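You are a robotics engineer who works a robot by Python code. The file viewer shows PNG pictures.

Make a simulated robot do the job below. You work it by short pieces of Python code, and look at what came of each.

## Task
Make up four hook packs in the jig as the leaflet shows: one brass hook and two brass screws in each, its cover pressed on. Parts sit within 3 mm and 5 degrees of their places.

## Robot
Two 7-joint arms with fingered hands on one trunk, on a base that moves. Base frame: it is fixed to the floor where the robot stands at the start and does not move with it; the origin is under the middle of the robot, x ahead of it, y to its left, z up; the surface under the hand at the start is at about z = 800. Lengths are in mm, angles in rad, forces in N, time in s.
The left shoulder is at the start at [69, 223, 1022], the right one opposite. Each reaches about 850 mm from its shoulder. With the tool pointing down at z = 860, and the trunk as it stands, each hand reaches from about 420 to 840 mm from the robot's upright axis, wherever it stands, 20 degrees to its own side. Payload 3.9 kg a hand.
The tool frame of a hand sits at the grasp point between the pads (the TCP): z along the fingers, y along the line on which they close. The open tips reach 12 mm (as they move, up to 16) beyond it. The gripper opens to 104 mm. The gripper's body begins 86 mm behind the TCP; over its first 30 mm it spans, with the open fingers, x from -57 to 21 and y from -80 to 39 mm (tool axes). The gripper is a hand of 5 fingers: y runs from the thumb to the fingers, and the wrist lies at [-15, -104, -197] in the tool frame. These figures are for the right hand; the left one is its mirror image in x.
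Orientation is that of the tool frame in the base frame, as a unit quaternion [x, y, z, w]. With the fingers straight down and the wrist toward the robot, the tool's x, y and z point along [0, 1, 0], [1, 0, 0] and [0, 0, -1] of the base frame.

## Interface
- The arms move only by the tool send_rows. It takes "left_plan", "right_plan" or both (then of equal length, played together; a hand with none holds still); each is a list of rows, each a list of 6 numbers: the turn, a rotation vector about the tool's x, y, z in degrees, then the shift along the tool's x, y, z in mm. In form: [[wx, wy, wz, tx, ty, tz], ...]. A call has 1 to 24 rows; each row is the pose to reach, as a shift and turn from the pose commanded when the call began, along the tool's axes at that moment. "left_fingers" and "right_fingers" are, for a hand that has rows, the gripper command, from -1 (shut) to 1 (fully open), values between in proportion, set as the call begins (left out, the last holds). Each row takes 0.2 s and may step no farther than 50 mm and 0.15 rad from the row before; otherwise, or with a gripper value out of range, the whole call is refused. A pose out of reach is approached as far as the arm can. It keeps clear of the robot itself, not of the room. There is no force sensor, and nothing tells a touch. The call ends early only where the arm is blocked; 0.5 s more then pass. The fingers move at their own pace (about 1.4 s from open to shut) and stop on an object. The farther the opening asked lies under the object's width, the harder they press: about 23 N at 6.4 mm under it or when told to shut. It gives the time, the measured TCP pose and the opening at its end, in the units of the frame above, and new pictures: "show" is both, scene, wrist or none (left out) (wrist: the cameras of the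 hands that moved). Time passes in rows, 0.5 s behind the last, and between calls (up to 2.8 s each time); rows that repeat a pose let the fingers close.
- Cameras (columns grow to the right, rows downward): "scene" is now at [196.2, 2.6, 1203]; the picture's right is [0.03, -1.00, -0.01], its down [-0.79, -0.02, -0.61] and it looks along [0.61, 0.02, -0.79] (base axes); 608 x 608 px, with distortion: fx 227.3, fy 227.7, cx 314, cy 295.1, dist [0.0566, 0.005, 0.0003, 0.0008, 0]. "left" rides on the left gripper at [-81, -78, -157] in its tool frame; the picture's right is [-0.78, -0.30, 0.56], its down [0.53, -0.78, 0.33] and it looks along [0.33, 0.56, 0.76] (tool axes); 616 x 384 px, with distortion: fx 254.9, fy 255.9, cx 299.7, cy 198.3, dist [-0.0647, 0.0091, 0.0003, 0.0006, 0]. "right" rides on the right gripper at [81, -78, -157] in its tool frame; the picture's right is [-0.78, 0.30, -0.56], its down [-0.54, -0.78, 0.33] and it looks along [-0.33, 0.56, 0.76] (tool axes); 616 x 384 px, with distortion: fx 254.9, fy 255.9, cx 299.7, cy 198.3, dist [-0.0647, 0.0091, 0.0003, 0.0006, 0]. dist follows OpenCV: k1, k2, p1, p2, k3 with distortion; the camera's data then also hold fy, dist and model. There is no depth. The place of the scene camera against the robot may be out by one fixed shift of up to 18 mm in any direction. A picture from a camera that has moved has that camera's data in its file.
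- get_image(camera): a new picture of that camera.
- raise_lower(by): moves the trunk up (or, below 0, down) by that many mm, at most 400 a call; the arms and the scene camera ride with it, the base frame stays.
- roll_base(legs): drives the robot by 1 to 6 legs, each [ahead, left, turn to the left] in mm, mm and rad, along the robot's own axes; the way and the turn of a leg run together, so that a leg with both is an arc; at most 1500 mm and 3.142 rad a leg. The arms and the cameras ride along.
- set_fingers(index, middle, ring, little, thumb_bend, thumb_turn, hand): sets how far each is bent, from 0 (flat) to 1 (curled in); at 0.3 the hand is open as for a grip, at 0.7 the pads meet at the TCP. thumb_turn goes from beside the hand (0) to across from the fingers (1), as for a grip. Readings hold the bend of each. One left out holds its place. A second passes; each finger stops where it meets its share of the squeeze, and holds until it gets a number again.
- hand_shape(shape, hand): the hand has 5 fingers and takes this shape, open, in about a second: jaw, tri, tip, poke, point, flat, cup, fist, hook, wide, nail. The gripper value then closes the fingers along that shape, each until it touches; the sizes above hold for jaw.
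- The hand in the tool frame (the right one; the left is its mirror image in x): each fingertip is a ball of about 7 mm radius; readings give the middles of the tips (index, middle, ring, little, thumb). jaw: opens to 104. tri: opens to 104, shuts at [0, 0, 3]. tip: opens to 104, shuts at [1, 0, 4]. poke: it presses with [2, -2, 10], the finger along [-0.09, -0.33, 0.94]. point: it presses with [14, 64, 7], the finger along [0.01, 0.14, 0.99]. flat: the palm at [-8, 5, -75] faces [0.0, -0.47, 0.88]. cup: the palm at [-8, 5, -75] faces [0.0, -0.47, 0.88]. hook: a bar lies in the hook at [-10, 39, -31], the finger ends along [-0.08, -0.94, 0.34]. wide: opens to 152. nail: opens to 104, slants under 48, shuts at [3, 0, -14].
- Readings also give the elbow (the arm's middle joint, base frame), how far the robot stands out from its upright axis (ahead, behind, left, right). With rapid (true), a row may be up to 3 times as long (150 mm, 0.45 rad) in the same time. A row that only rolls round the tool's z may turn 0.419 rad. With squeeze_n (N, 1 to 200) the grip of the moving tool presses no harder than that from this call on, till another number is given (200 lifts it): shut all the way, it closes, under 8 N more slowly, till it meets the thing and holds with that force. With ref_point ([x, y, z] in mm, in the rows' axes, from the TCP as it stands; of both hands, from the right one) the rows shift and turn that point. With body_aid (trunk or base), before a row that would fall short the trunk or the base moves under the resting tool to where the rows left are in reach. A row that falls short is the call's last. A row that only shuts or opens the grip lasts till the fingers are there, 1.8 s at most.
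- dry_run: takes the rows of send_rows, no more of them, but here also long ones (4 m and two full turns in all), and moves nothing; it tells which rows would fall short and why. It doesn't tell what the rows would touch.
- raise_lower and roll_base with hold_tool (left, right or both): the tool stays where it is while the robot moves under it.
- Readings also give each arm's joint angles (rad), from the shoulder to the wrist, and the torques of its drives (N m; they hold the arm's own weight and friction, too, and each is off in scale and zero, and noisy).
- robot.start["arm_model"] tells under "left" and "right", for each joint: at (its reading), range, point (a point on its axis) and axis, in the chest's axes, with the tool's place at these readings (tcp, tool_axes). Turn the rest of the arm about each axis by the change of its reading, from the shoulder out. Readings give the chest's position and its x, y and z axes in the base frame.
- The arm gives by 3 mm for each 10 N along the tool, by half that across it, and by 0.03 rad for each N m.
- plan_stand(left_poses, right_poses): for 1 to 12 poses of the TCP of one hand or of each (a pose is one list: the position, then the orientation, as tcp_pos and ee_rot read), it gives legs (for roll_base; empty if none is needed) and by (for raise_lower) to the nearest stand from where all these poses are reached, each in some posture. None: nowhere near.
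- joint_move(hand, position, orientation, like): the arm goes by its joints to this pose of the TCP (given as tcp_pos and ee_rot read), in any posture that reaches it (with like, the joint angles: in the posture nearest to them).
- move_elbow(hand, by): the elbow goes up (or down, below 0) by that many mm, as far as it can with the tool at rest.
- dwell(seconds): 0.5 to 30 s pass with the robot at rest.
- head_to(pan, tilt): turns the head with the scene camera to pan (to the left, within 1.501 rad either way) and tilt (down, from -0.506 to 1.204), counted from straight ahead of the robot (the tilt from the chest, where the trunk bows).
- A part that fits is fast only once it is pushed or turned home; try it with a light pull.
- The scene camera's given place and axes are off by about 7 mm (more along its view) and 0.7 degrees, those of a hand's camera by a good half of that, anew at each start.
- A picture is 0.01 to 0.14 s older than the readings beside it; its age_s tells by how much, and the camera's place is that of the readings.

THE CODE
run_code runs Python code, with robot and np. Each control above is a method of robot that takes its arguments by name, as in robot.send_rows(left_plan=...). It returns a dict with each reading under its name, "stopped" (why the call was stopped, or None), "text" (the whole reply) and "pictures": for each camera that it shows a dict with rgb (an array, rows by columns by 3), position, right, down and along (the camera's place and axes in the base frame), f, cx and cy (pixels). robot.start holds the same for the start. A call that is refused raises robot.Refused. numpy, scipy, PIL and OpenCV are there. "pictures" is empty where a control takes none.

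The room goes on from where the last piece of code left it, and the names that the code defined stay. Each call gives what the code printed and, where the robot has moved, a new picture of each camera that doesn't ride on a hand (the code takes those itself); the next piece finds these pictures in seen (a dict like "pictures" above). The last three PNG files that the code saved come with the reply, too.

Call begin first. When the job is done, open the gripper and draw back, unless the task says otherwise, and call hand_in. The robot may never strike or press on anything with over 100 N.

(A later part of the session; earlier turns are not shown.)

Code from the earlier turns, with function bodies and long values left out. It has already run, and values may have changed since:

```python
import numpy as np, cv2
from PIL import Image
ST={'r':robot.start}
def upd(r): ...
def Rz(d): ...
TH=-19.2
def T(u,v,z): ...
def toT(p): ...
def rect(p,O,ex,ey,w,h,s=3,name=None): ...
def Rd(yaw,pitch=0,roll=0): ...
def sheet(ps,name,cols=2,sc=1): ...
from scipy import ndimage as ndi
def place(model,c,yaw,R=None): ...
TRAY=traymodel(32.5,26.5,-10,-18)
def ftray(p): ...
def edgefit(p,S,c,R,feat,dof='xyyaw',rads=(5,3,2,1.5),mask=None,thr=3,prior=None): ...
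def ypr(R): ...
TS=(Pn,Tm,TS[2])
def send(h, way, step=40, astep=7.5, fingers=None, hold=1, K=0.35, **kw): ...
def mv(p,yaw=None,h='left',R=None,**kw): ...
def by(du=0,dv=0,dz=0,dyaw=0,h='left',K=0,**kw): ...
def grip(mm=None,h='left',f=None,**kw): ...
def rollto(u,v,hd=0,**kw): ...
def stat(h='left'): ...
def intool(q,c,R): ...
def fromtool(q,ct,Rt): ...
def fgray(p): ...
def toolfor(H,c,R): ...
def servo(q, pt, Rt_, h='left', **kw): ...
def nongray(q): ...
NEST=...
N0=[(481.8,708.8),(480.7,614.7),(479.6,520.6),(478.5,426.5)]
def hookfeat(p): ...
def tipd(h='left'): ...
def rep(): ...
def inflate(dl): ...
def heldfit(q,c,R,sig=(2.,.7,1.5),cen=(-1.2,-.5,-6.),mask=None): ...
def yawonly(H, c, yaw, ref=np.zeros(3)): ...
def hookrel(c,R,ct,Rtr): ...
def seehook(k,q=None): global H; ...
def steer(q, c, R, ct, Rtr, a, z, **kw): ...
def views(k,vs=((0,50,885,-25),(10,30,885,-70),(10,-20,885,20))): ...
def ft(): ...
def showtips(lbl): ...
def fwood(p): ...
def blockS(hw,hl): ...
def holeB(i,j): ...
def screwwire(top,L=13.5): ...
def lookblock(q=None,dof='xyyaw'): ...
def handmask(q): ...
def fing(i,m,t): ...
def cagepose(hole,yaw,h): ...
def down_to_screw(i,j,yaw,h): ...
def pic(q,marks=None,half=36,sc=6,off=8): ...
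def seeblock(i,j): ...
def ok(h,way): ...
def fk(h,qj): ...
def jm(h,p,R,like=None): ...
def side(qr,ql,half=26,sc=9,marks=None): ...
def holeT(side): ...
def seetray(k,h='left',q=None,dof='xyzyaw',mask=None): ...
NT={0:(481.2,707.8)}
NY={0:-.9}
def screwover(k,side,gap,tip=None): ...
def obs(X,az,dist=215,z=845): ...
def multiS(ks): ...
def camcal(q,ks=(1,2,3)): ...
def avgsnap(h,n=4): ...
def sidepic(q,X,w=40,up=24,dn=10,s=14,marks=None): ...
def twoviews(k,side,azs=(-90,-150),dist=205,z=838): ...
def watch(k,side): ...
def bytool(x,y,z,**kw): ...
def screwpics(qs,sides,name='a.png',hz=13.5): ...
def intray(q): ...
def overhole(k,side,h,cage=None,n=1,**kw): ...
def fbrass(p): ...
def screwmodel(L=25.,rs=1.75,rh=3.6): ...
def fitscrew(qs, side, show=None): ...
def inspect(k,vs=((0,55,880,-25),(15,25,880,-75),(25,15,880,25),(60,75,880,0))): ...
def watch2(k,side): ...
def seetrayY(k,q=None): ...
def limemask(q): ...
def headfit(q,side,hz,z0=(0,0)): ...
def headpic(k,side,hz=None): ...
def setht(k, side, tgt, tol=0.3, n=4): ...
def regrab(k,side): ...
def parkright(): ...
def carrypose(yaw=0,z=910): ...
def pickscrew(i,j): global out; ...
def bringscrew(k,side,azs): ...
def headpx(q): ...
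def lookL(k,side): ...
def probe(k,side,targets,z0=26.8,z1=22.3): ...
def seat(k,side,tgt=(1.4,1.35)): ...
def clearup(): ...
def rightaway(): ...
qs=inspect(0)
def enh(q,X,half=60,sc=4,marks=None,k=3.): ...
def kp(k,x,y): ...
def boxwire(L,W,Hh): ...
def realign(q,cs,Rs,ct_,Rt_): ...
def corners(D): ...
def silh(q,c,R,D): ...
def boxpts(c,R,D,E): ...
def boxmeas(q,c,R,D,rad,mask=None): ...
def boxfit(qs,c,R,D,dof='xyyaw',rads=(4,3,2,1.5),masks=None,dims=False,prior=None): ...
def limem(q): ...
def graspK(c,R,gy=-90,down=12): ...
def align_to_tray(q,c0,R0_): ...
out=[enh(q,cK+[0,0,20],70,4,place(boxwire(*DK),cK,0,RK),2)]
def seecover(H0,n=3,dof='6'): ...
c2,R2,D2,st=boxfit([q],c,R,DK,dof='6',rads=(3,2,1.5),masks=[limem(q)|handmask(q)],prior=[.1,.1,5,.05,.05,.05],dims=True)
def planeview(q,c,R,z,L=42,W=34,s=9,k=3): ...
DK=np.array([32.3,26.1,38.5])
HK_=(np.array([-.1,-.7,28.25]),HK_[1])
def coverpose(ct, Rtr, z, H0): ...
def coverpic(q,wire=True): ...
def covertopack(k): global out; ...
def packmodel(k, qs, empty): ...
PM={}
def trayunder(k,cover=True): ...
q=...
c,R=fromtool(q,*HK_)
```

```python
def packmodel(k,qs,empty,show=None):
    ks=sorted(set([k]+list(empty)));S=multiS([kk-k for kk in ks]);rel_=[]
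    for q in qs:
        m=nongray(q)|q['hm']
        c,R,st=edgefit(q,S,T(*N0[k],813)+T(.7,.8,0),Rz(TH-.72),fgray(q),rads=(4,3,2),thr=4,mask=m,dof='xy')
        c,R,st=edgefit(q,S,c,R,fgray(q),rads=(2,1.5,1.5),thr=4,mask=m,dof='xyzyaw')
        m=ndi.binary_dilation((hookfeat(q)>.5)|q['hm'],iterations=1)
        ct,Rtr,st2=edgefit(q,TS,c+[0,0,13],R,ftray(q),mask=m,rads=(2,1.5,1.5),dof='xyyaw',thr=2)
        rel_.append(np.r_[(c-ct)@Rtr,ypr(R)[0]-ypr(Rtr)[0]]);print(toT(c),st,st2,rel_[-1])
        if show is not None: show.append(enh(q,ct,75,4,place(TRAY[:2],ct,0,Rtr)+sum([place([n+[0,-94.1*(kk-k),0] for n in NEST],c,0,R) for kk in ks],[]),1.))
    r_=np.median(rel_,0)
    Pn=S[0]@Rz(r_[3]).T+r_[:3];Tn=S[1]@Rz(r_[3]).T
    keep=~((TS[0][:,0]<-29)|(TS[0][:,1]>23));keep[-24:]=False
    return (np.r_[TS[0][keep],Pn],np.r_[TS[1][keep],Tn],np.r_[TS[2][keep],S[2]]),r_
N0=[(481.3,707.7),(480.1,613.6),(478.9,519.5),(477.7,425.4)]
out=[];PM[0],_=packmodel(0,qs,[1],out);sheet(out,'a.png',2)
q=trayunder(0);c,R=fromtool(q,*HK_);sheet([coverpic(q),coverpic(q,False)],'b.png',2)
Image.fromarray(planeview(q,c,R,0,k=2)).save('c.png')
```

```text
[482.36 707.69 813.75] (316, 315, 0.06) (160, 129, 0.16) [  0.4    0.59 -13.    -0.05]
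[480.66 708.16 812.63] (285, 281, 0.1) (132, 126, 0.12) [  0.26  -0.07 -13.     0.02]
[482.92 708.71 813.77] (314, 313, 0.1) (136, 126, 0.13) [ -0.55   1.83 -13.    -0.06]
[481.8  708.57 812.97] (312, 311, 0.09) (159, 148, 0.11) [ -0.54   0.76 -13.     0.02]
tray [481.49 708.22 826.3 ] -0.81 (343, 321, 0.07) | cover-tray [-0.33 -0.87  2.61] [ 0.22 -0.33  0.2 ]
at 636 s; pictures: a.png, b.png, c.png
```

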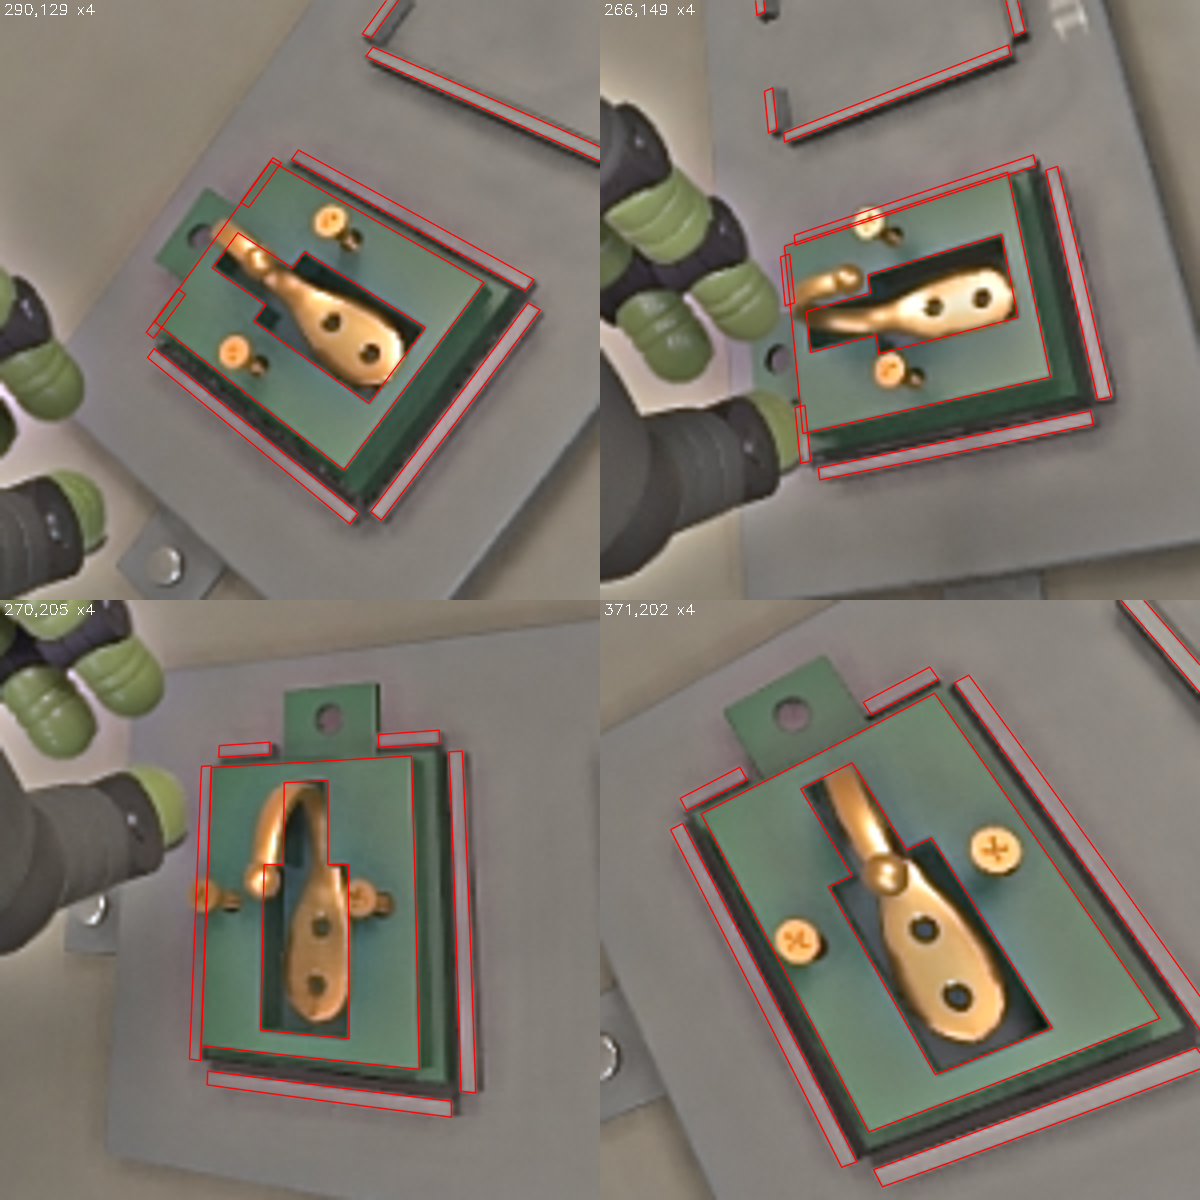

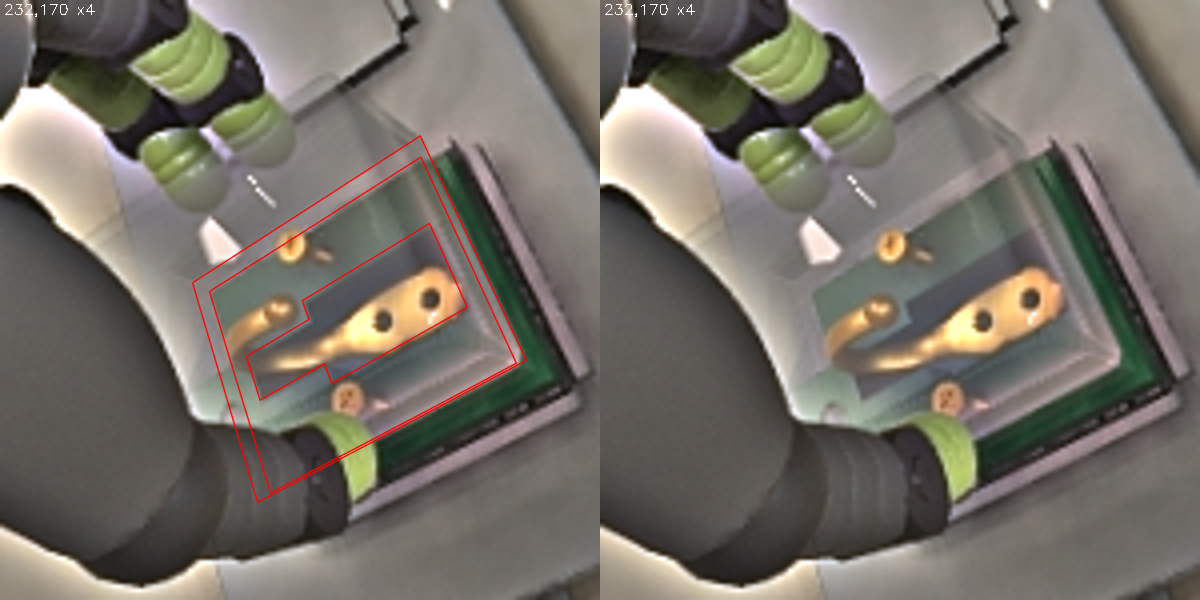

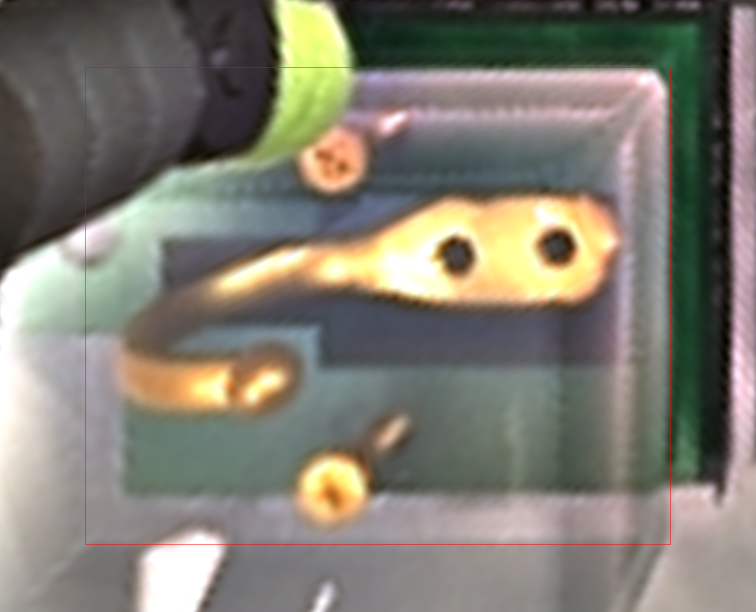

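```python
def packmodel(k,qs,empty,dzn=None,pr=True):
    dzn=DZN if dzn is None else dzn;sc=1-(13-dzn)/230
    ks=sorted(set([k]+list(empty)));S=multiS([kk-k for kk in ks]);S=(S[0]*sc,S[1],S[2]);rel_=[]
    for q in qs:
        m=nongray(q)|q['hm']
        c,R,st=edgefit(q,S,T(*N0[k],826-dzn),Rz(TH-.72),fgray(q),rads=(4,3,2),thr=4,mask=m,dof='xy')
        c,R,st=edgefit(q,S,c,R,fgray(q),rads=(2,1.5,1.5),thr=4,mask=m,dof='xyzyaw')
        m=ndi.binary_dilation((hookfeat(q)>.5)|q['hm'],iterations=1)
        ct,Rtr,st2=edgefit(q,TS,c+[0,0,dzn],R,ftray(q),mask=m,rads=(2,1.5,1.5),dof='xyyaw',thr=2)
        rel_.append(np.r_[(c-ct)@Rtr,ypr(R)[0]-ypr(Rtr)[0]])
    rel_=np.array(rel_);r_=np.median(rel_,0);print(dzn,'nest in tray frame',r_,'spread',rel_.std(0))
    Pn=S[0]@Rz(r_[3]).T+r_[:3];Tn=S[1]@Rz(r_[3]).T
    keep=~((TS[0][:,0]<-29)|(TS[0][:,1]>23));keep[-24:]=False
    return (np.r_[TS[0][keep],Pn],np.r_[TS[1][keep],Tn],np.r_[TS[2][keep],S[2]]),r_
for dzn in (10,11,12): packmodel(0,qs,[1],dzn)
DZN=11;PM[0],_=packmodel(0,qs,[1]);q=trayunder(0)
```

```text
10 nest in tray frame [ -0.86   0.67 -10.    -0.02] spread [0.15 0.19 0.   0.03]
11 nest in tray frame [ -0.63   0.67 -11.    -0.02] spread [0.07 0.13 0.   0.03]
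12 nest in tray frame [ -0.37   0.67 -12.    -0.02] spread [0.25 0.4  0.   0.03]
11 nest in tray frame [ -0.63   0.67 -11.    -0.02] spread [0.07 0.13 0.   0.03]
tray [481.26 708.87 826.04] -0.82 (344, 332, 0.06) | cover-tray [-0.09 -1.51  2.87] [ 0.24 -0.33  0.2 ]
at 636 s; pictures: none, as the robot has not moved
```

```python
def coverto(k,z,tol=.3,n=3,step=2):
    global q
    for i in range(n):
        servo(q,*coverpose(q['ct'],q['Rtr'],z,HK_),step=step,hold=2);q=trayunder(k)
        c,R=fromtool(q,*HK_);e=(c-q['ct'])@q['Rtr']
        if np.abs(e[:2]).max()<tol: break
    return e
coverto(0,1.5);out=[coverpic(q)]
for z in (-2,-5):
    coverto(0,z,n=1);stat();out.append(coverpic(q))
sheet(out,'a.png',2)
```

```text
tray [480.48 707.94 825.86] -0.83 (325, 319, 0.06) | cover-tray [0.13 0.03 1.66] [0.21 0.47 0.1 ]
tray [480.01 708.22 826.9 ] -0.73 (298, 293, 0.06) | cover-tray [ 0.15  0.33 -1.84] [-0.33  0.04  0.22]
cmd [481.4  707.43 852.59] err [0.07 0.8  1.21] [ 0.25 -0.05 -0.25] w 49.2 tips [[-8.9, 30.3, 3.6], [8.7, 31.6, 4.3], [0.1, -32.7, 3.0]]
tray [480.18 708.99 826.04] -0.72 (312, 307, 0.07) | cover-tray [-0.24  0.11 -5.06] [ 0.15 -0.08 -0.28]
cmd [481.23 707.21 849.43] err [0.03 0.42 0.57] [-0.14  0.12 -0.  ] w 49.2 tips [[-8.9, 30.3, 3.6], [8.7, 31.6, 4.3], [0.1, -32.7, 3.0]]
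at 639 s; pictures: scene, a.png
```

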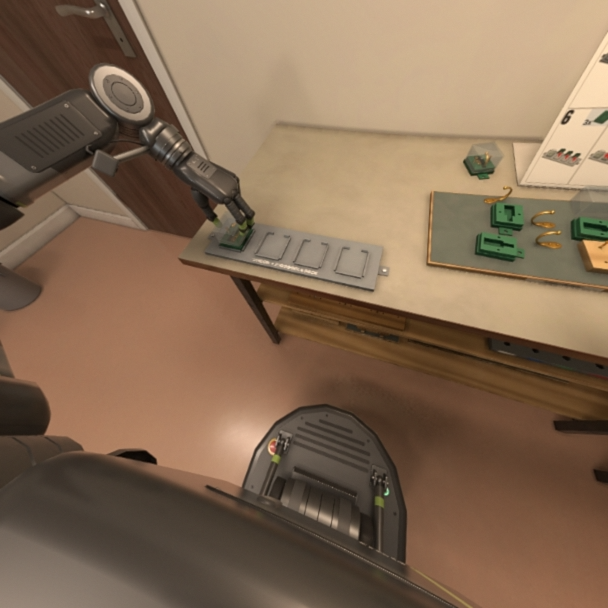

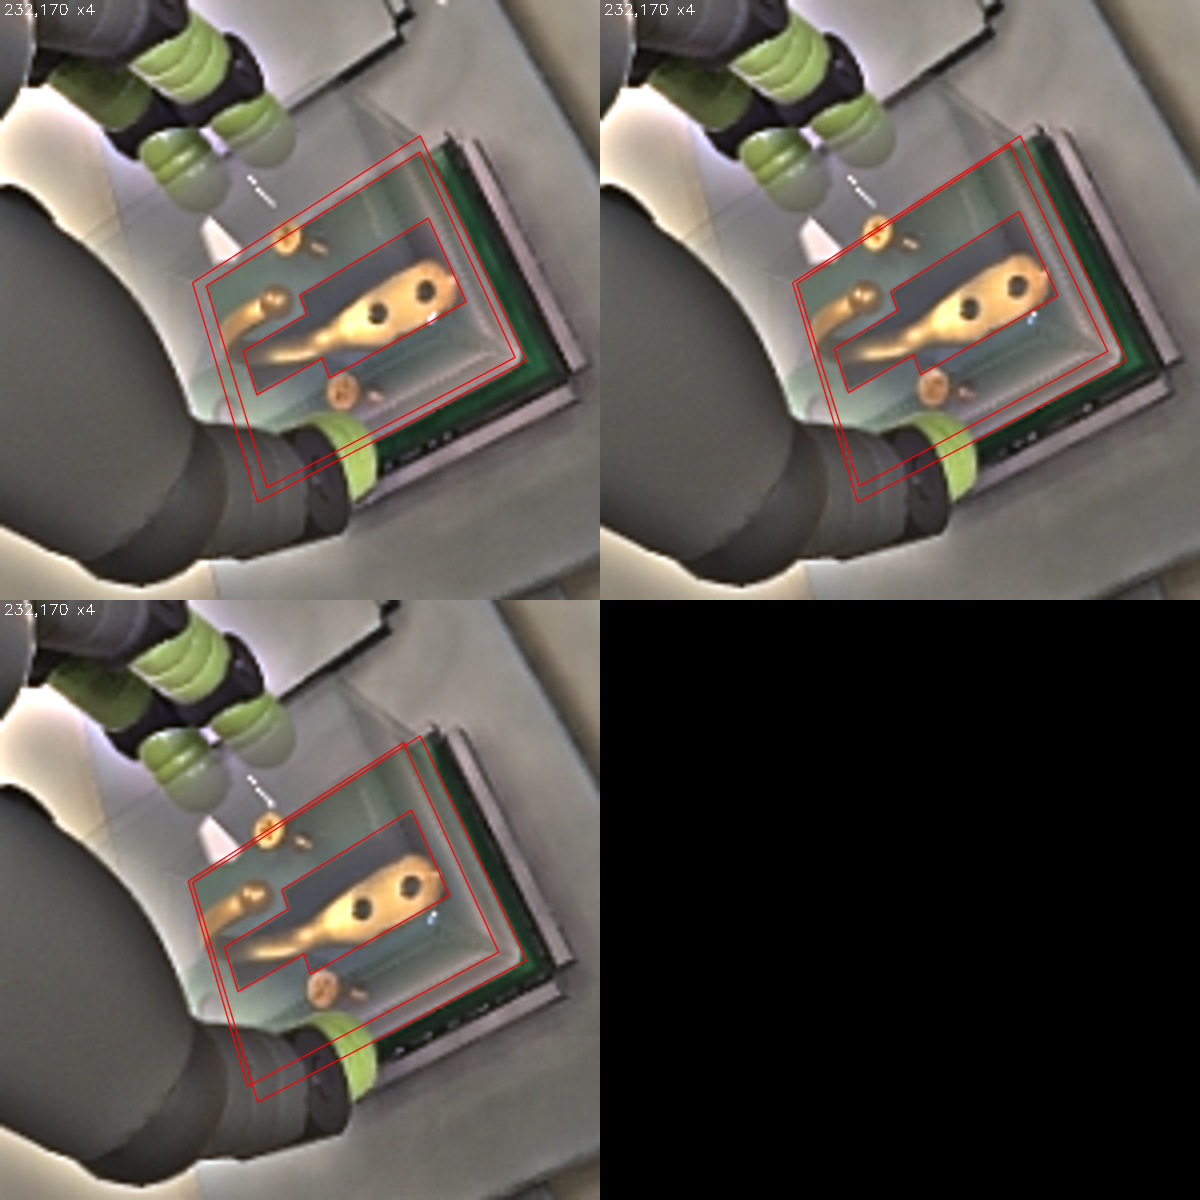

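```python
out=[]
coverto(0,-7.5,n=1);stat();out.append(coverpic(q))
by(dz=-2,step=1,hold=2);q=trayunder(0);stat();out.append(coverpic(q))
by(dz=-1.5,step=1,hold=2);q=trayunder(0);stat();out.append(coverpic(q))
sheet(out,'a.png',2)
```

```text
tray [480.36 709.2  825.88] -0.84 (302, 297, 0.07) | cover-tray [ 0.56 -0.17 -7.55] [ 0.21 -0.04 -0.27]
cmd [481.5  706.96 846.98] err [-0.04 -0.21  0.72] [-0.42  0.05  0.26] w 49.2 tips [[-8.9, 30.3, 3.6], [8.7, 31.6, 4.3], [0.1, -32.7, 3.0]]
tray [481.17 708.34 826.99] -0.77 (302, 298, 0.06) | cover-tray [  0.53  -0.8  -10.12] [ 0.18 -0.09 -0.25]
cmd [481.5  706.96 844.98] err [ 0.45  1.12 -0.58] [-0.42  0.05  0.15] w 49.2 tips [[-8.9, 30.3, 3.6], [8.7, 31.6, 4.3], [0.1, -32.7, 3.0]]
tray [481.74 709.14 825.52] -0.71 (291, 285, 0.07) | cover-tray [  0.24  -0.45 -10.99] [ 0.18 -0.02 -0.29]
cmd [481.5  706.96 843.48] err [ 0.16 -0.78  1.22] [-0.42  0.05  0.15] w 49.2 tips [[-8.9, 30.3, 3.6], [8.7, 31.6, 4.3], [0.1, -32.7, 3.0]]
at 642 s; pictures: scene, a.png
```

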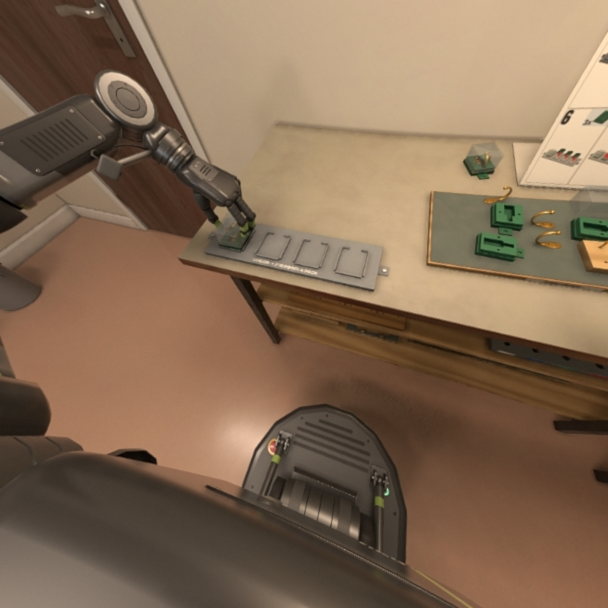

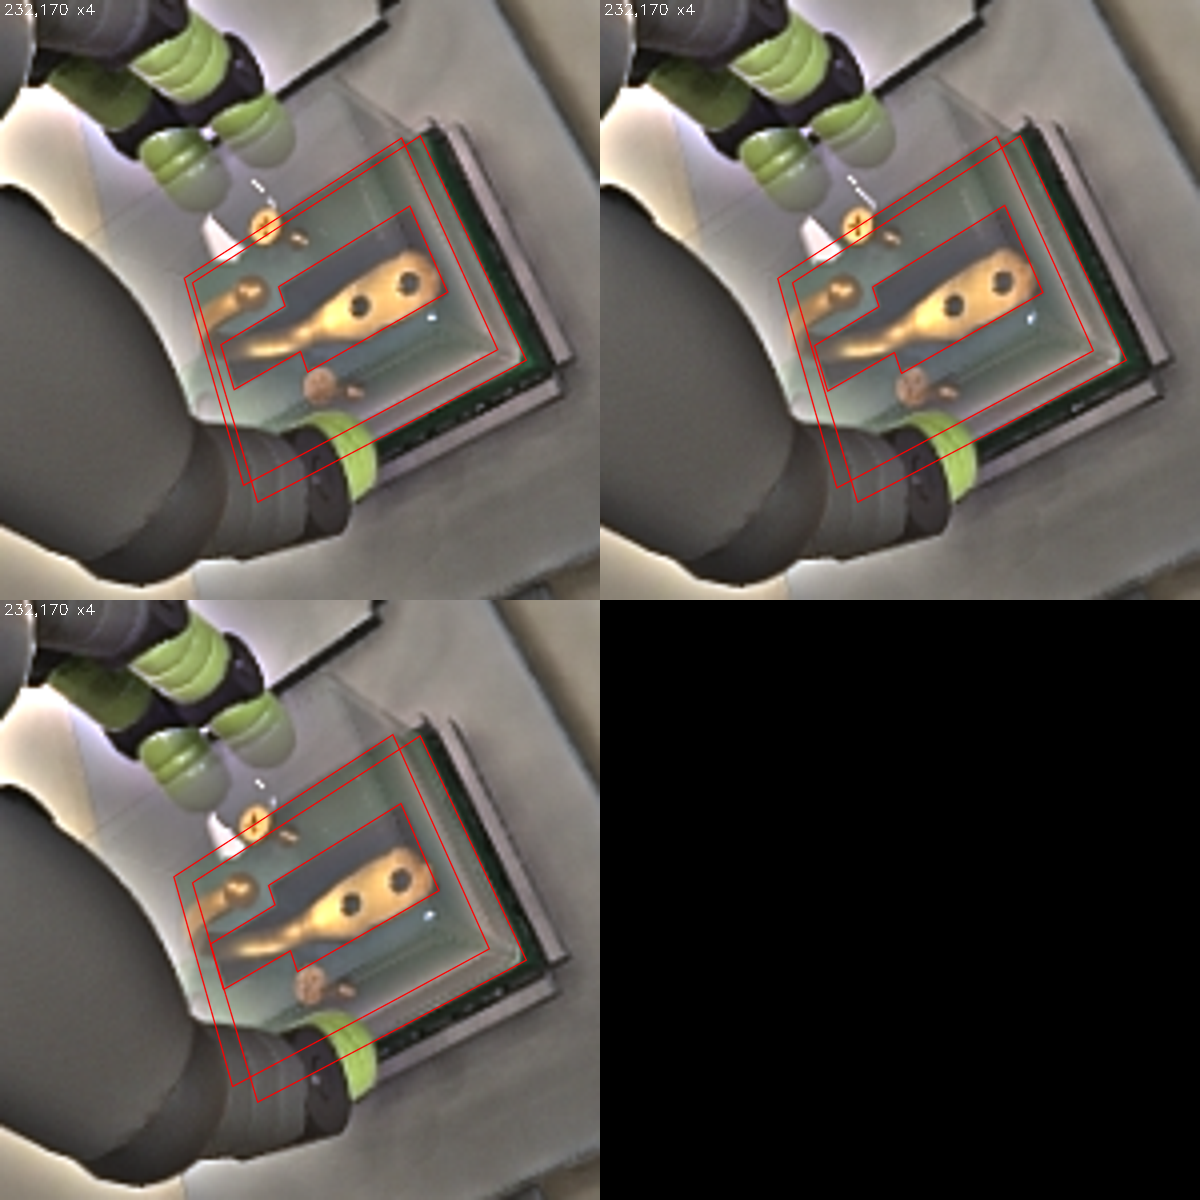

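```python
grip(64);q=trayunder(0);out=[coverpic(q,False)];by(dz=45,step=10)
upd(robot.hand_shape(shape='poke',hand='left'));print(ft()[[0,1,4]].tolist())
POKE=np.array([-2,-2,10.])
def presscover(k,depths=(2,5,8),yaw=-60):
    global q
    Rt=Rd(yaw);top=T(*NT[k],854.5)
    send('left',[(top+[0,0,25]-Rt@POKE,Rt)],hold=2)
    q=trayunder(k);top=q['ct']+[0,0,28.5];servo(q,top+[0,0,3]-Rt@POKE,Rt,step=8,hold=2)
    q=trayunder(k);top=q['ct']+[0,0,28.5];print('tip over top',(q['tcp']+q['Rt']@POKE-top)@q['Rtr']);servo(q,top+[0,0,1]-Rt@POKE,Rt,step=8,hold=2);d0=-1
    for d_ in depths:
        by(dz=-(d_-d0),step=1.5,hold=3);d0=d_;q=trayunder(k)
        gap=(q['tcp']+q['Rt']@POKE-q['ct'])[2]-28.5
        print(' pressed',d_,'tcp vs top %.1f'%gap,'give %.1f'%(gap+d_),'reading give %.1f'%ST['err'][0][2],ft()[0],ST['r']['left_joint torques'])
    im=coverpic(q,False);by(dz=d0+3,step=2);by(dz=25,step=10);return im
out.append(presscover(0));q=trayunder(0);out.append(coverpic(q,False));sheet(out,'a.png',2)
```

```text
tray [481.02 708.52 826.54] -0.81 (298, 296, 0.07) | cover-tray [  0.03  -0.44 -11.2 ] [ 0.19 -0.14 -0.18]
[[-1.9, 3.9, 3.8], [8.7, -2.4, -42.7], [-10.7, -0.1, -36.5]]
tray [481.23 707.85 825.38] -0.84 (448, 438, 0.07) | cover-tray [ 3.01  0.01 34.3 ] [30.74  0.12 -0.19]
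tray [481.61 708.33 825.13] -0.79 (454, 440, 0.08) | cover-tray [ 1.82 -0.13 14.19] [30.7  -0.32 -0.27]
tip over top [-0.56 -0.    3.93]
tray [481.76 709.22 825.38] -0.76 (444, 426, 0.09) | cover-tray [ 2.85 -1.27 10.35] [30.69  0.13 -0.3 ]
 pressed 2 tcp vs top 0.1 give 2.1 reading give 3.6 [-1.2 -0.8  3. ] [6.68, -0.09, 4.34, -0.46, 0.13, 0.31, -0.15]
tray [480.08 706.89 826.65] -0.77 (456, 439, 0.08) | cover-tray [ 3.32 -2.08 10.72] [30.71  0.07 -0.5 ]
 pressed 5 tcp vs top 0.5 give 5.5 reading give 6.4 [-2.1 -0.2  2.4] [5.45, 0.2, 2.93, -0.21, -0.26, -0.11, -0.2]
tray [481.44 708.19 826.92] -0.68 (454, 438, 0.08) | cover-tray [ 3.24 -2.02 10.77] [30.72 -0.07 -0.65]
 pressed 8 tcp vs top 0.5 give 8.5 reading give 9.4 [-2.1 -0.2  2.4] [4.16, -0.1, 1.62, -0.12, -0.79, -0.26, -0.27]
tray [482.22 706.65 826.38] -0.76 (459, 450, 0.08) | cover-tray [ 2.1  -0.14 37.85] [30.68  0.26 -0.29]
at 658 s; pictures: scene, a.png
```

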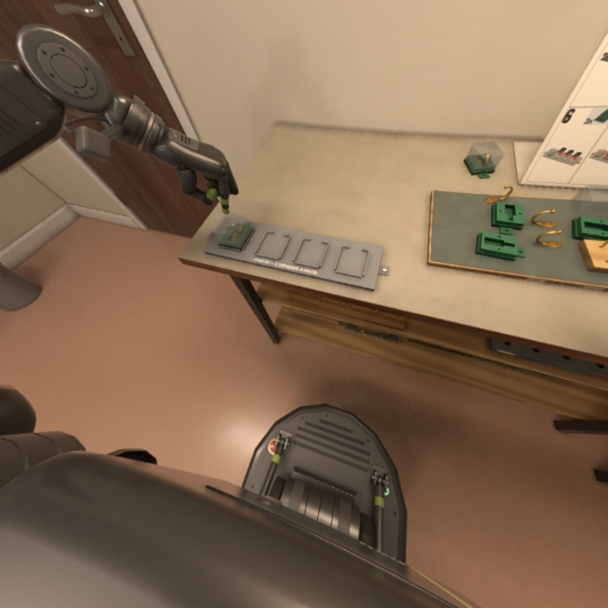

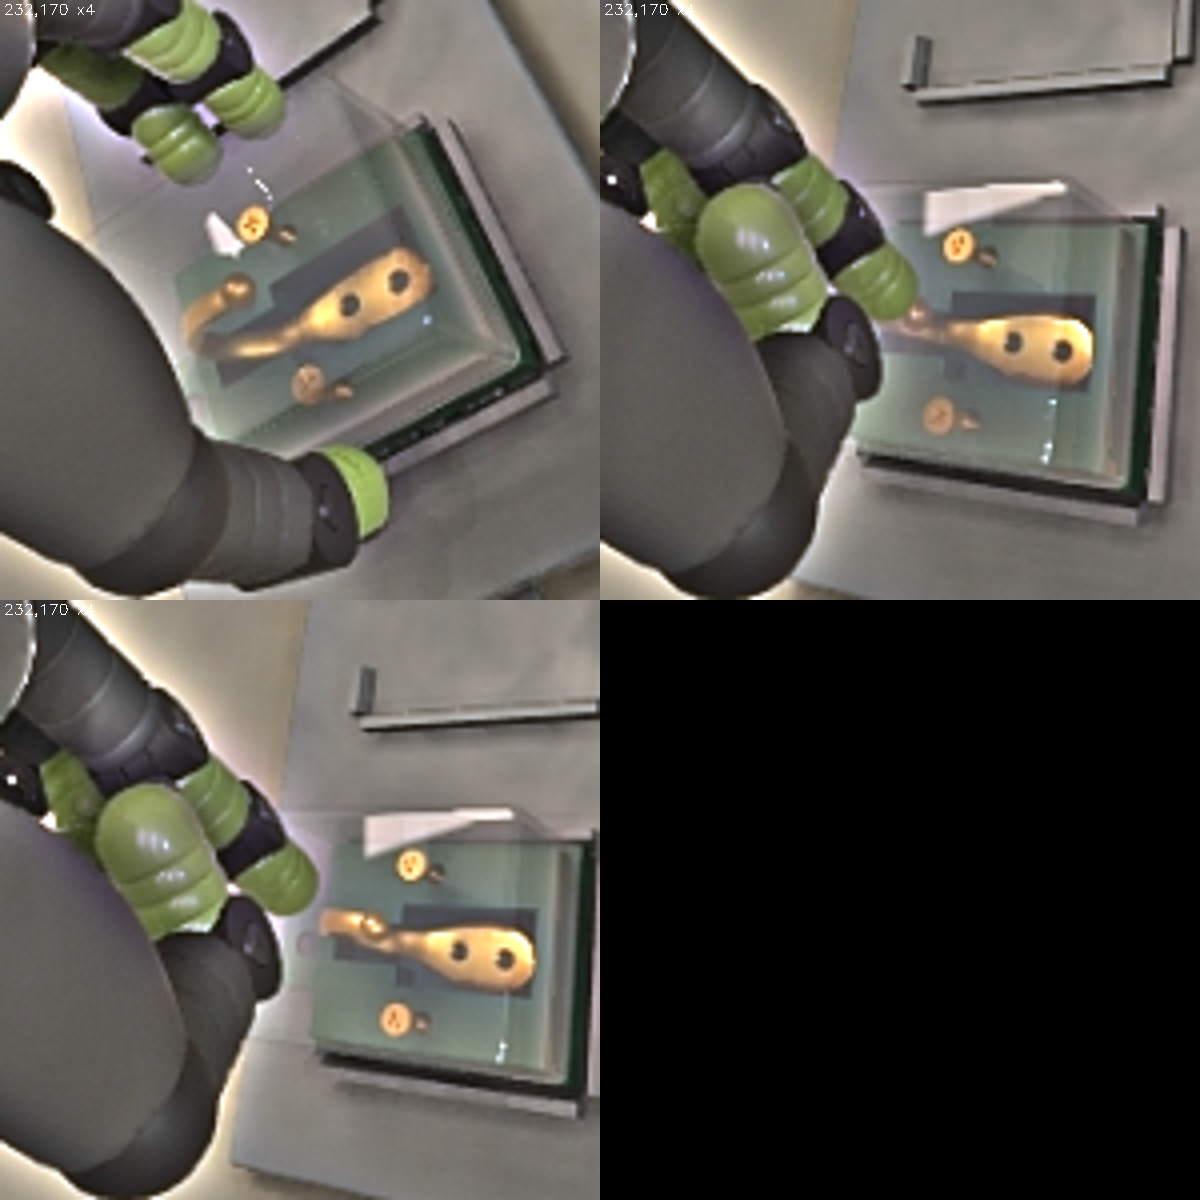

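```python
def pulltest(k,lift=3.):
    global q
    upd(robot.hand_shape(shape='tri',hand='left'))
    pt,Rt_=coverpose(T(*NT[k],826),Rz(TH+NY[k]),-10,HK_)
    send('left',[(pt+[0,0,45],Rt_)],fingers=64/52-1,hold=2);q=trayunder(k)
    servo(q,*coverpose(q['ct'],q['Rtr'],15,HK_),step=10,hold=2);q=trayunder(k);coverto(k,-10,n=2,step=6,tol=.5)
    grip(f=-1,squeeze_n=5);by(hold=2);q=trayunder(k);q0=q
    by(dz=lift,step=1,hold=2);q=trayunder(k);q1=q
    by(dz=-lift,step=1,hold=2);q=trayunder(k)
    a,b=coverpic(q0,False),coverpic(q1,False)
    sheet([a,b,np.stack([a.mean(2),b.mean(2),b.mean(2)],-1).astype(np.uint8)],'a.png',2)
    grip(64);by(dz=45,step=10)
pulltest(0)
```

```text
tray [482.02 707.73 826.7 ] -0.7 (393, 390, 0.06) | cover-tray [-0.76 -0.32 34.42] [-0.03 -0.35 -0.24]
tray [481.14 708.44 826.4 ] -0.66 (374, 370, 0.06) | cover-tray [ 0.08 -0.34 14.91] [-0.04 -0.04  0.18]
tray [481.55 708.5  825.91] -0.8 (307, 304, 0.06) | cover-tray [ 0.03 -0.47 -9.64] [-0.01  0.52  0.08]
tray [481.56 708.47 825.88] -0.83 (291, 288, 0.05) | cover-tray [ 0.25 -0.35 -9.67] [0.03 0.48 0.1 ]
tray [482.17 708.39 826.74] -0.77 (286, 273, 0.06) | cover-tray [ 0.63  0.2  -6.05] [0.03 0.41 0.1 ]
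tray [482.44 707.99 825.84] -0.85 (285, 283, 0.07) | cover-tray [ 0.12  0.   -9.55] [0.01 0.45 0.06]
at 670 s; pictures: scene, a.png
```

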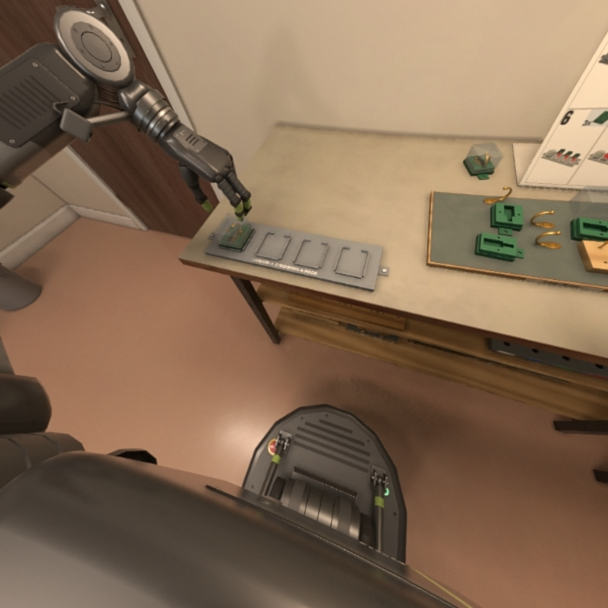

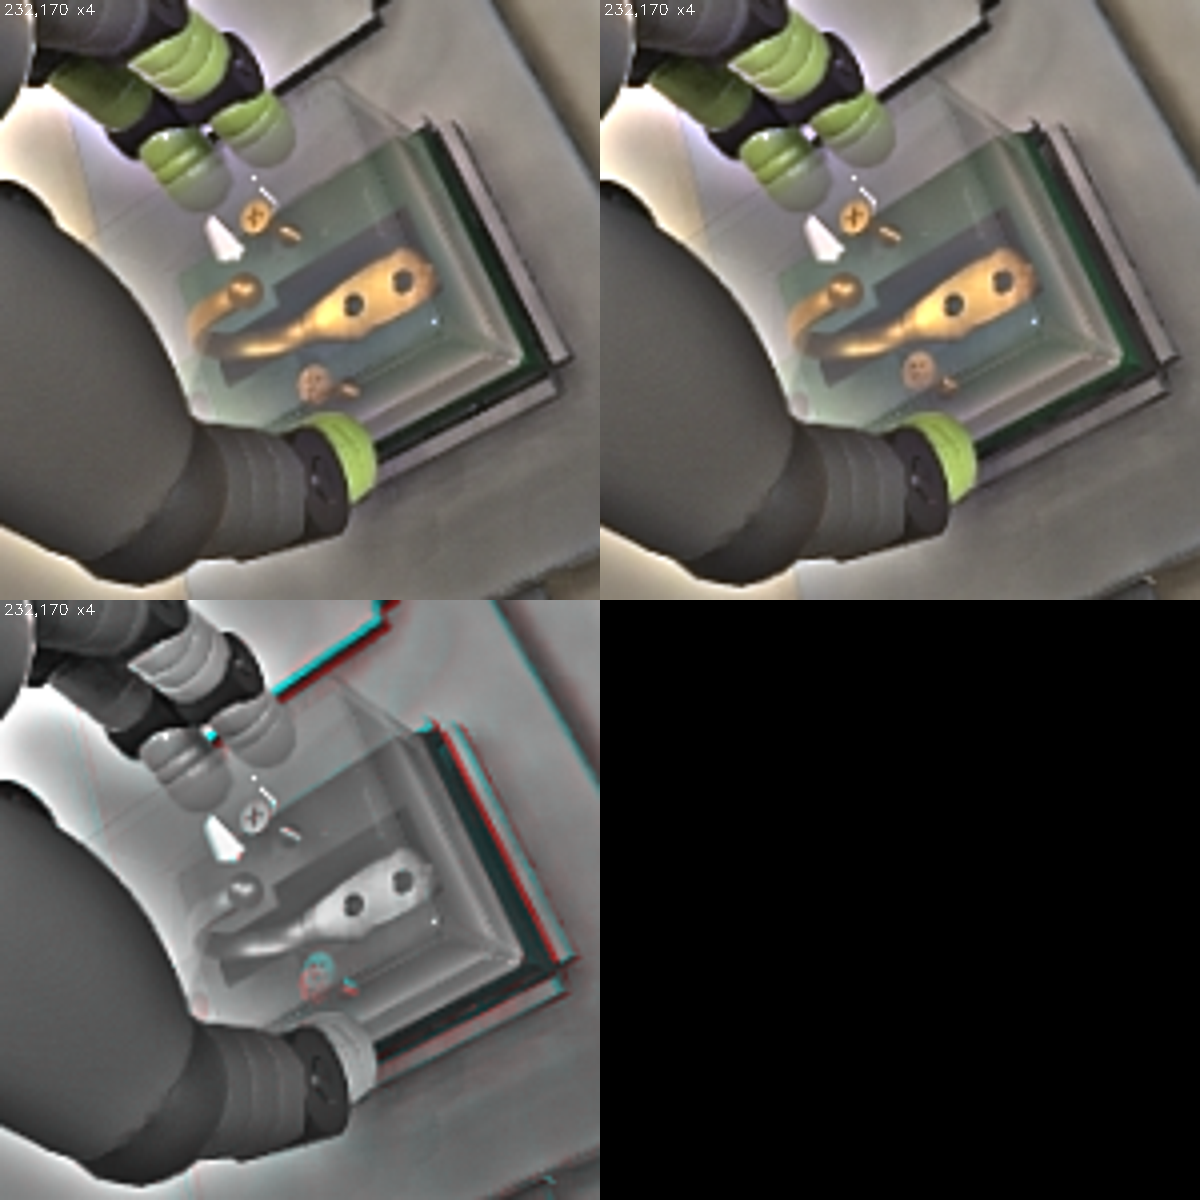

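```python
import inspect as _insp
names=[n for n,v in globals().items() if callable(v) and getattr(v,'__module__',None) in (None,'__main__',globals().get('__name__')) and not n.startswith('_')]
print(names)
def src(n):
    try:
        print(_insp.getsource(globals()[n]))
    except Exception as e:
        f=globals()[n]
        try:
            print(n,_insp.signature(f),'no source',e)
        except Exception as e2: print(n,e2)
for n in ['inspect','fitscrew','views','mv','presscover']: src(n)
stat()
```

```text
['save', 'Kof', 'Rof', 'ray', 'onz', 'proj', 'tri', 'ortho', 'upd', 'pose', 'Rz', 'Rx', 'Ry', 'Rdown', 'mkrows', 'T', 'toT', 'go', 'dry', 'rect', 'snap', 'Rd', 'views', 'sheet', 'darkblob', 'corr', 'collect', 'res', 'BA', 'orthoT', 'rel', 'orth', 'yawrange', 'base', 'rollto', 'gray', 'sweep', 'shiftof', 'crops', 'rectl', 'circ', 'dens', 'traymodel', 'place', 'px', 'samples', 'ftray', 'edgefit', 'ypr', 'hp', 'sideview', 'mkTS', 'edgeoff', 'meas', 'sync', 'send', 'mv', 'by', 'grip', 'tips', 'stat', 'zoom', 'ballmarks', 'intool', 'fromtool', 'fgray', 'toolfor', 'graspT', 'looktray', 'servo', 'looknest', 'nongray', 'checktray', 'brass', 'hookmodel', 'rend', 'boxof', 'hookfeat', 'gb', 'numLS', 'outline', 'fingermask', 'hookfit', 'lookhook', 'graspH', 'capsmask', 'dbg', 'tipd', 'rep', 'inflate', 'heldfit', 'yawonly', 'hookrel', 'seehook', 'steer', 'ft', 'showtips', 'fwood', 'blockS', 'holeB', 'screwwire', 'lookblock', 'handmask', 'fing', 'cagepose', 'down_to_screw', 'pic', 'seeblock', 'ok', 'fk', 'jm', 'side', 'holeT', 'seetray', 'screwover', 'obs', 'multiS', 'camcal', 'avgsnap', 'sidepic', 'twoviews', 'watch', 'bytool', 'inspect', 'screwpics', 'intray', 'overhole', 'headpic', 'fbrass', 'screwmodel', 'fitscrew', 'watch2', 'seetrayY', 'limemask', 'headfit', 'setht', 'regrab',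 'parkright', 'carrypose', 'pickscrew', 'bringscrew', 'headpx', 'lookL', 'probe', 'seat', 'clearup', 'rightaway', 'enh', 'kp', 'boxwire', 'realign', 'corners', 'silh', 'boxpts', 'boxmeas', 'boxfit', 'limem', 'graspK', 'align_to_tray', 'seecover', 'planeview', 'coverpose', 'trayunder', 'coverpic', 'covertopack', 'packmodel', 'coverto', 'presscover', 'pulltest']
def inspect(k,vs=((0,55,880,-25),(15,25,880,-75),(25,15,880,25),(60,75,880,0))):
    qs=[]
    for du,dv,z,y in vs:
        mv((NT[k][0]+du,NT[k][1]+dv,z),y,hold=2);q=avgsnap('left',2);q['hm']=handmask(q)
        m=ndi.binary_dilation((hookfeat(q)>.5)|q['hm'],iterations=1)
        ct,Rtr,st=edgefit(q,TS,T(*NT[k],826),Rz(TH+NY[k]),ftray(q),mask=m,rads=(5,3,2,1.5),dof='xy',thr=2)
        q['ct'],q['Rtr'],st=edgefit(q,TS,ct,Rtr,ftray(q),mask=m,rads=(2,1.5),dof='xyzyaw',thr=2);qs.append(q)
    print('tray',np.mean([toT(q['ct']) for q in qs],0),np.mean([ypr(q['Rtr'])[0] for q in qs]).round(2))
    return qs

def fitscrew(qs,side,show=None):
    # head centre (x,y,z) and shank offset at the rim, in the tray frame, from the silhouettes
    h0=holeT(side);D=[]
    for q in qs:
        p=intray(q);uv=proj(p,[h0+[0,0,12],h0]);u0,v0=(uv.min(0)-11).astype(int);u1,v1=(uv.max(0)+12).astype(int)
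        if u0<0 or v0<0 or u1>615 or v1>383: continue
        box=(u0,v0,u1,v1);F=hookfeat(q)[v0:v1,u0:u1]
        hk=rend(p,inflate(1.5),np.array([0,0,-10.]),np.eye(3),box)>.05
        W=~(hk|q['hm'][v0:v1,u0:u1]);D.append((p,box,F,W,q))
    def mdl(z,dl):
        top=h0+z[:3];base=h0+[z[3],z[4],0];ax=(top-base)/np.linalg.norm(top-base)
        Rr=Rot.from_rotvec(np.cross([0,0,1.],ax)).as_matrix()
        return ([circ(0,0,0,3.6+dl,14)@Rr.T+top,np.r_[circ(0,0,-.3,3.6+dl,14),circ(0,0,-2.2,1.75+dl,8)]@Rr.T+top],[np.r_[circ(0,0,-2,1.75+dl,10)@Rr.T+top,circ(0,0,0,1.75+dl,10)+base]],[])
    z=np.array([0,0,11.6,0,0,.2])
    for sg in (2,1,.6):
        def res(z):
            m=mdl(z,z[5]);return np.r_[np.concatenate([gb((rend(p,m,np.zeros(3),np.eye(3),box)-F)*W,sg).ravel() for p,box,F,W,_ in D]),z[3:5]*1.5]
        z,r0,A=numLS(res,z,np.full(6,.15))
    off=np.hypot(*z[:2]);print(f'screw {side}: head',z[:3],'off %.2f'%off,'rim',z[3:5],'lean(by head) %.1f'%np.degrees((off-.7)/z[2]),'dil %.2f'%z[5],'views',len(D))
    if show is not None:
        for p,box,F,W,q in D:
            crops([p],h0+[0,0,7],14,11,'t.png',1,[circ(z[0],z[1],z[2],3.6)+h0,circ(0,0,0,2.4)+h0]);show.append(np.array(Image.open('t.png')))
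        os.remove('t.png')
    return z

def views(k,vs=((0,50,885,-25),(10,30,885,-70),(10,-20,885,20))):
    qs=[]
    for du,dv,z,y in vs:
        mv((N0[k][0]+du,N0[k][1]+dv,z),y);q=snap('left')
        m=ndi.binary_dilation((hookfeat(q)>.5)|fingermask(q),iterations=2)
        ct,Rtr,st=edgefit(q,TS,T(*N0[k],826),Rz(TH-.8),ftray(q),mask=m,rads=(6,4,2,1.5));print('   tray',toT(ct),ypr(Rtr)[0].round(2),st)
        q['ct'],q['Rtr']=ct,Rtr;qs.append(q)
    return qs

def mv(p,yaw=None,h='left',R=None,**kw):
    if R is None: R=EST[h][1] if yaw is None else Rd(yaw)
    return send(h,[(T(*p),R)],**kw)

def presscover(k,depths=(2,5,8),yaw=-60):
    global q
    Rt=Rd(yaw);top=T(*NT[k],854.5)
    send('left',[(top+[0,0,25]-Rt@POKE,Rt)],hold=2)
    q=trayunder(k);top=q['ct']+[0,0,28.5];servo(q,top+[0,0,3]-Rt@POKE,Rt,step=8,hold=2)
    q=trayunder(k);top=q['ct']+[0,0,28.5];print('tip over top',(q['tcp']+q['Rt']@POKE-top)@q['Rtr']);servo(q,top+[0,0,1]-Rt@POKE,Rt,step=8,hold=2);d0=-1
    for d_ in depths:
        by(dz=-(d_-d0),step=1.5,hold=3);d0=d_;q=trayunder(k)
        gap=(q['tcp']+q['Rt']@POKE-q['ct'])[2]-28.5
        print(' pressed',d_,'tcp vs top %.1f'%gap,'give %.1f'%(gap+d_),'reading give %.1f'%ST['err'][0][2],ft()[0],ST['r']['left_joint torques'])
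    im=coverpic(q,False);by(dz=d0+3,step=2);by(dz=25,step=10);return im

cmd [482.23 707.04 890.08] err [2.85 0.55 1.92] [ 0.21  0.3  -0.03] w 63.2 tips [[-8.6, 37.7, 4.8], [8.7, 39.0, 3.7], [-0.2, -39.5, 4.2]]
at 670 s; pictures: none, as the robot has not moved
```

```python
def inspectC(k,vs=((0,55,890,-25),(15,25,890,-75),(25,15,890,25),(60,75,885,0))):
    qs=[]
    for du,dv,z,y in vs:
        mv((NT[k][0]+du,NT[k][1]+dv,z),y,hold=2);q=avgsnap('left',5);q['hm']=handmask(q)
        m=ndi.binary_dilation((hookfeat(q)>.5)|q['hm'],iterations=1)
        ct,Rtr,st=edgefit(q,PM[k],T(*NT[k],826),Rz(TH+NY[k]),ftray(q),mask=m,rads=(4,3,2,1.5),dof='xy',thr=1.2)
        q['ct'],q['Rtr'],st=edgefit(q,PM[k],ct,Rtr,ftray(q),mask=m,rads=(2,1.5,1.5),dof='xyzyaw',thr=1.2);qs.append(q)
        print(toT(q['ct']),ypr(q['Rtr'])[0].round(2),st)
    return qs
qs=inspectC(0)
ims=[enh(q,q['ct']+[0,0,8],55,5,None,1.5) for q in qs];sheet(ims,'b.png',2)
out=[]
for sd in (1,-1): fitscrew(qs,sd,out)
sheet(out,'a.png',4)
```

```text
[481.29 708.51 826.48] -0.69 (479, 457, 0.07)
[482.44 709.51 824.58] -0.63 (436, 422, 0.08)
[482.08 708.78 826.99] -0.82 (446, 444, 0.08)
[482.03 707.79 826.99] -0.75 (431, 414, 0.09)
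screw 1: head [-1.55 -1.17 12.02] off 1.94 rim [ 0.06 -0.06] lean(by head) 5.9 dil -1.15 views 4
screw -1: head [ 0.14 -0.82 12.95] off 0.83 rim [ 0.65 -0.43] lean(by head) 0.6 dil -0.44 views 4
at 680 s; pictures: scene, b.png, a.png
```

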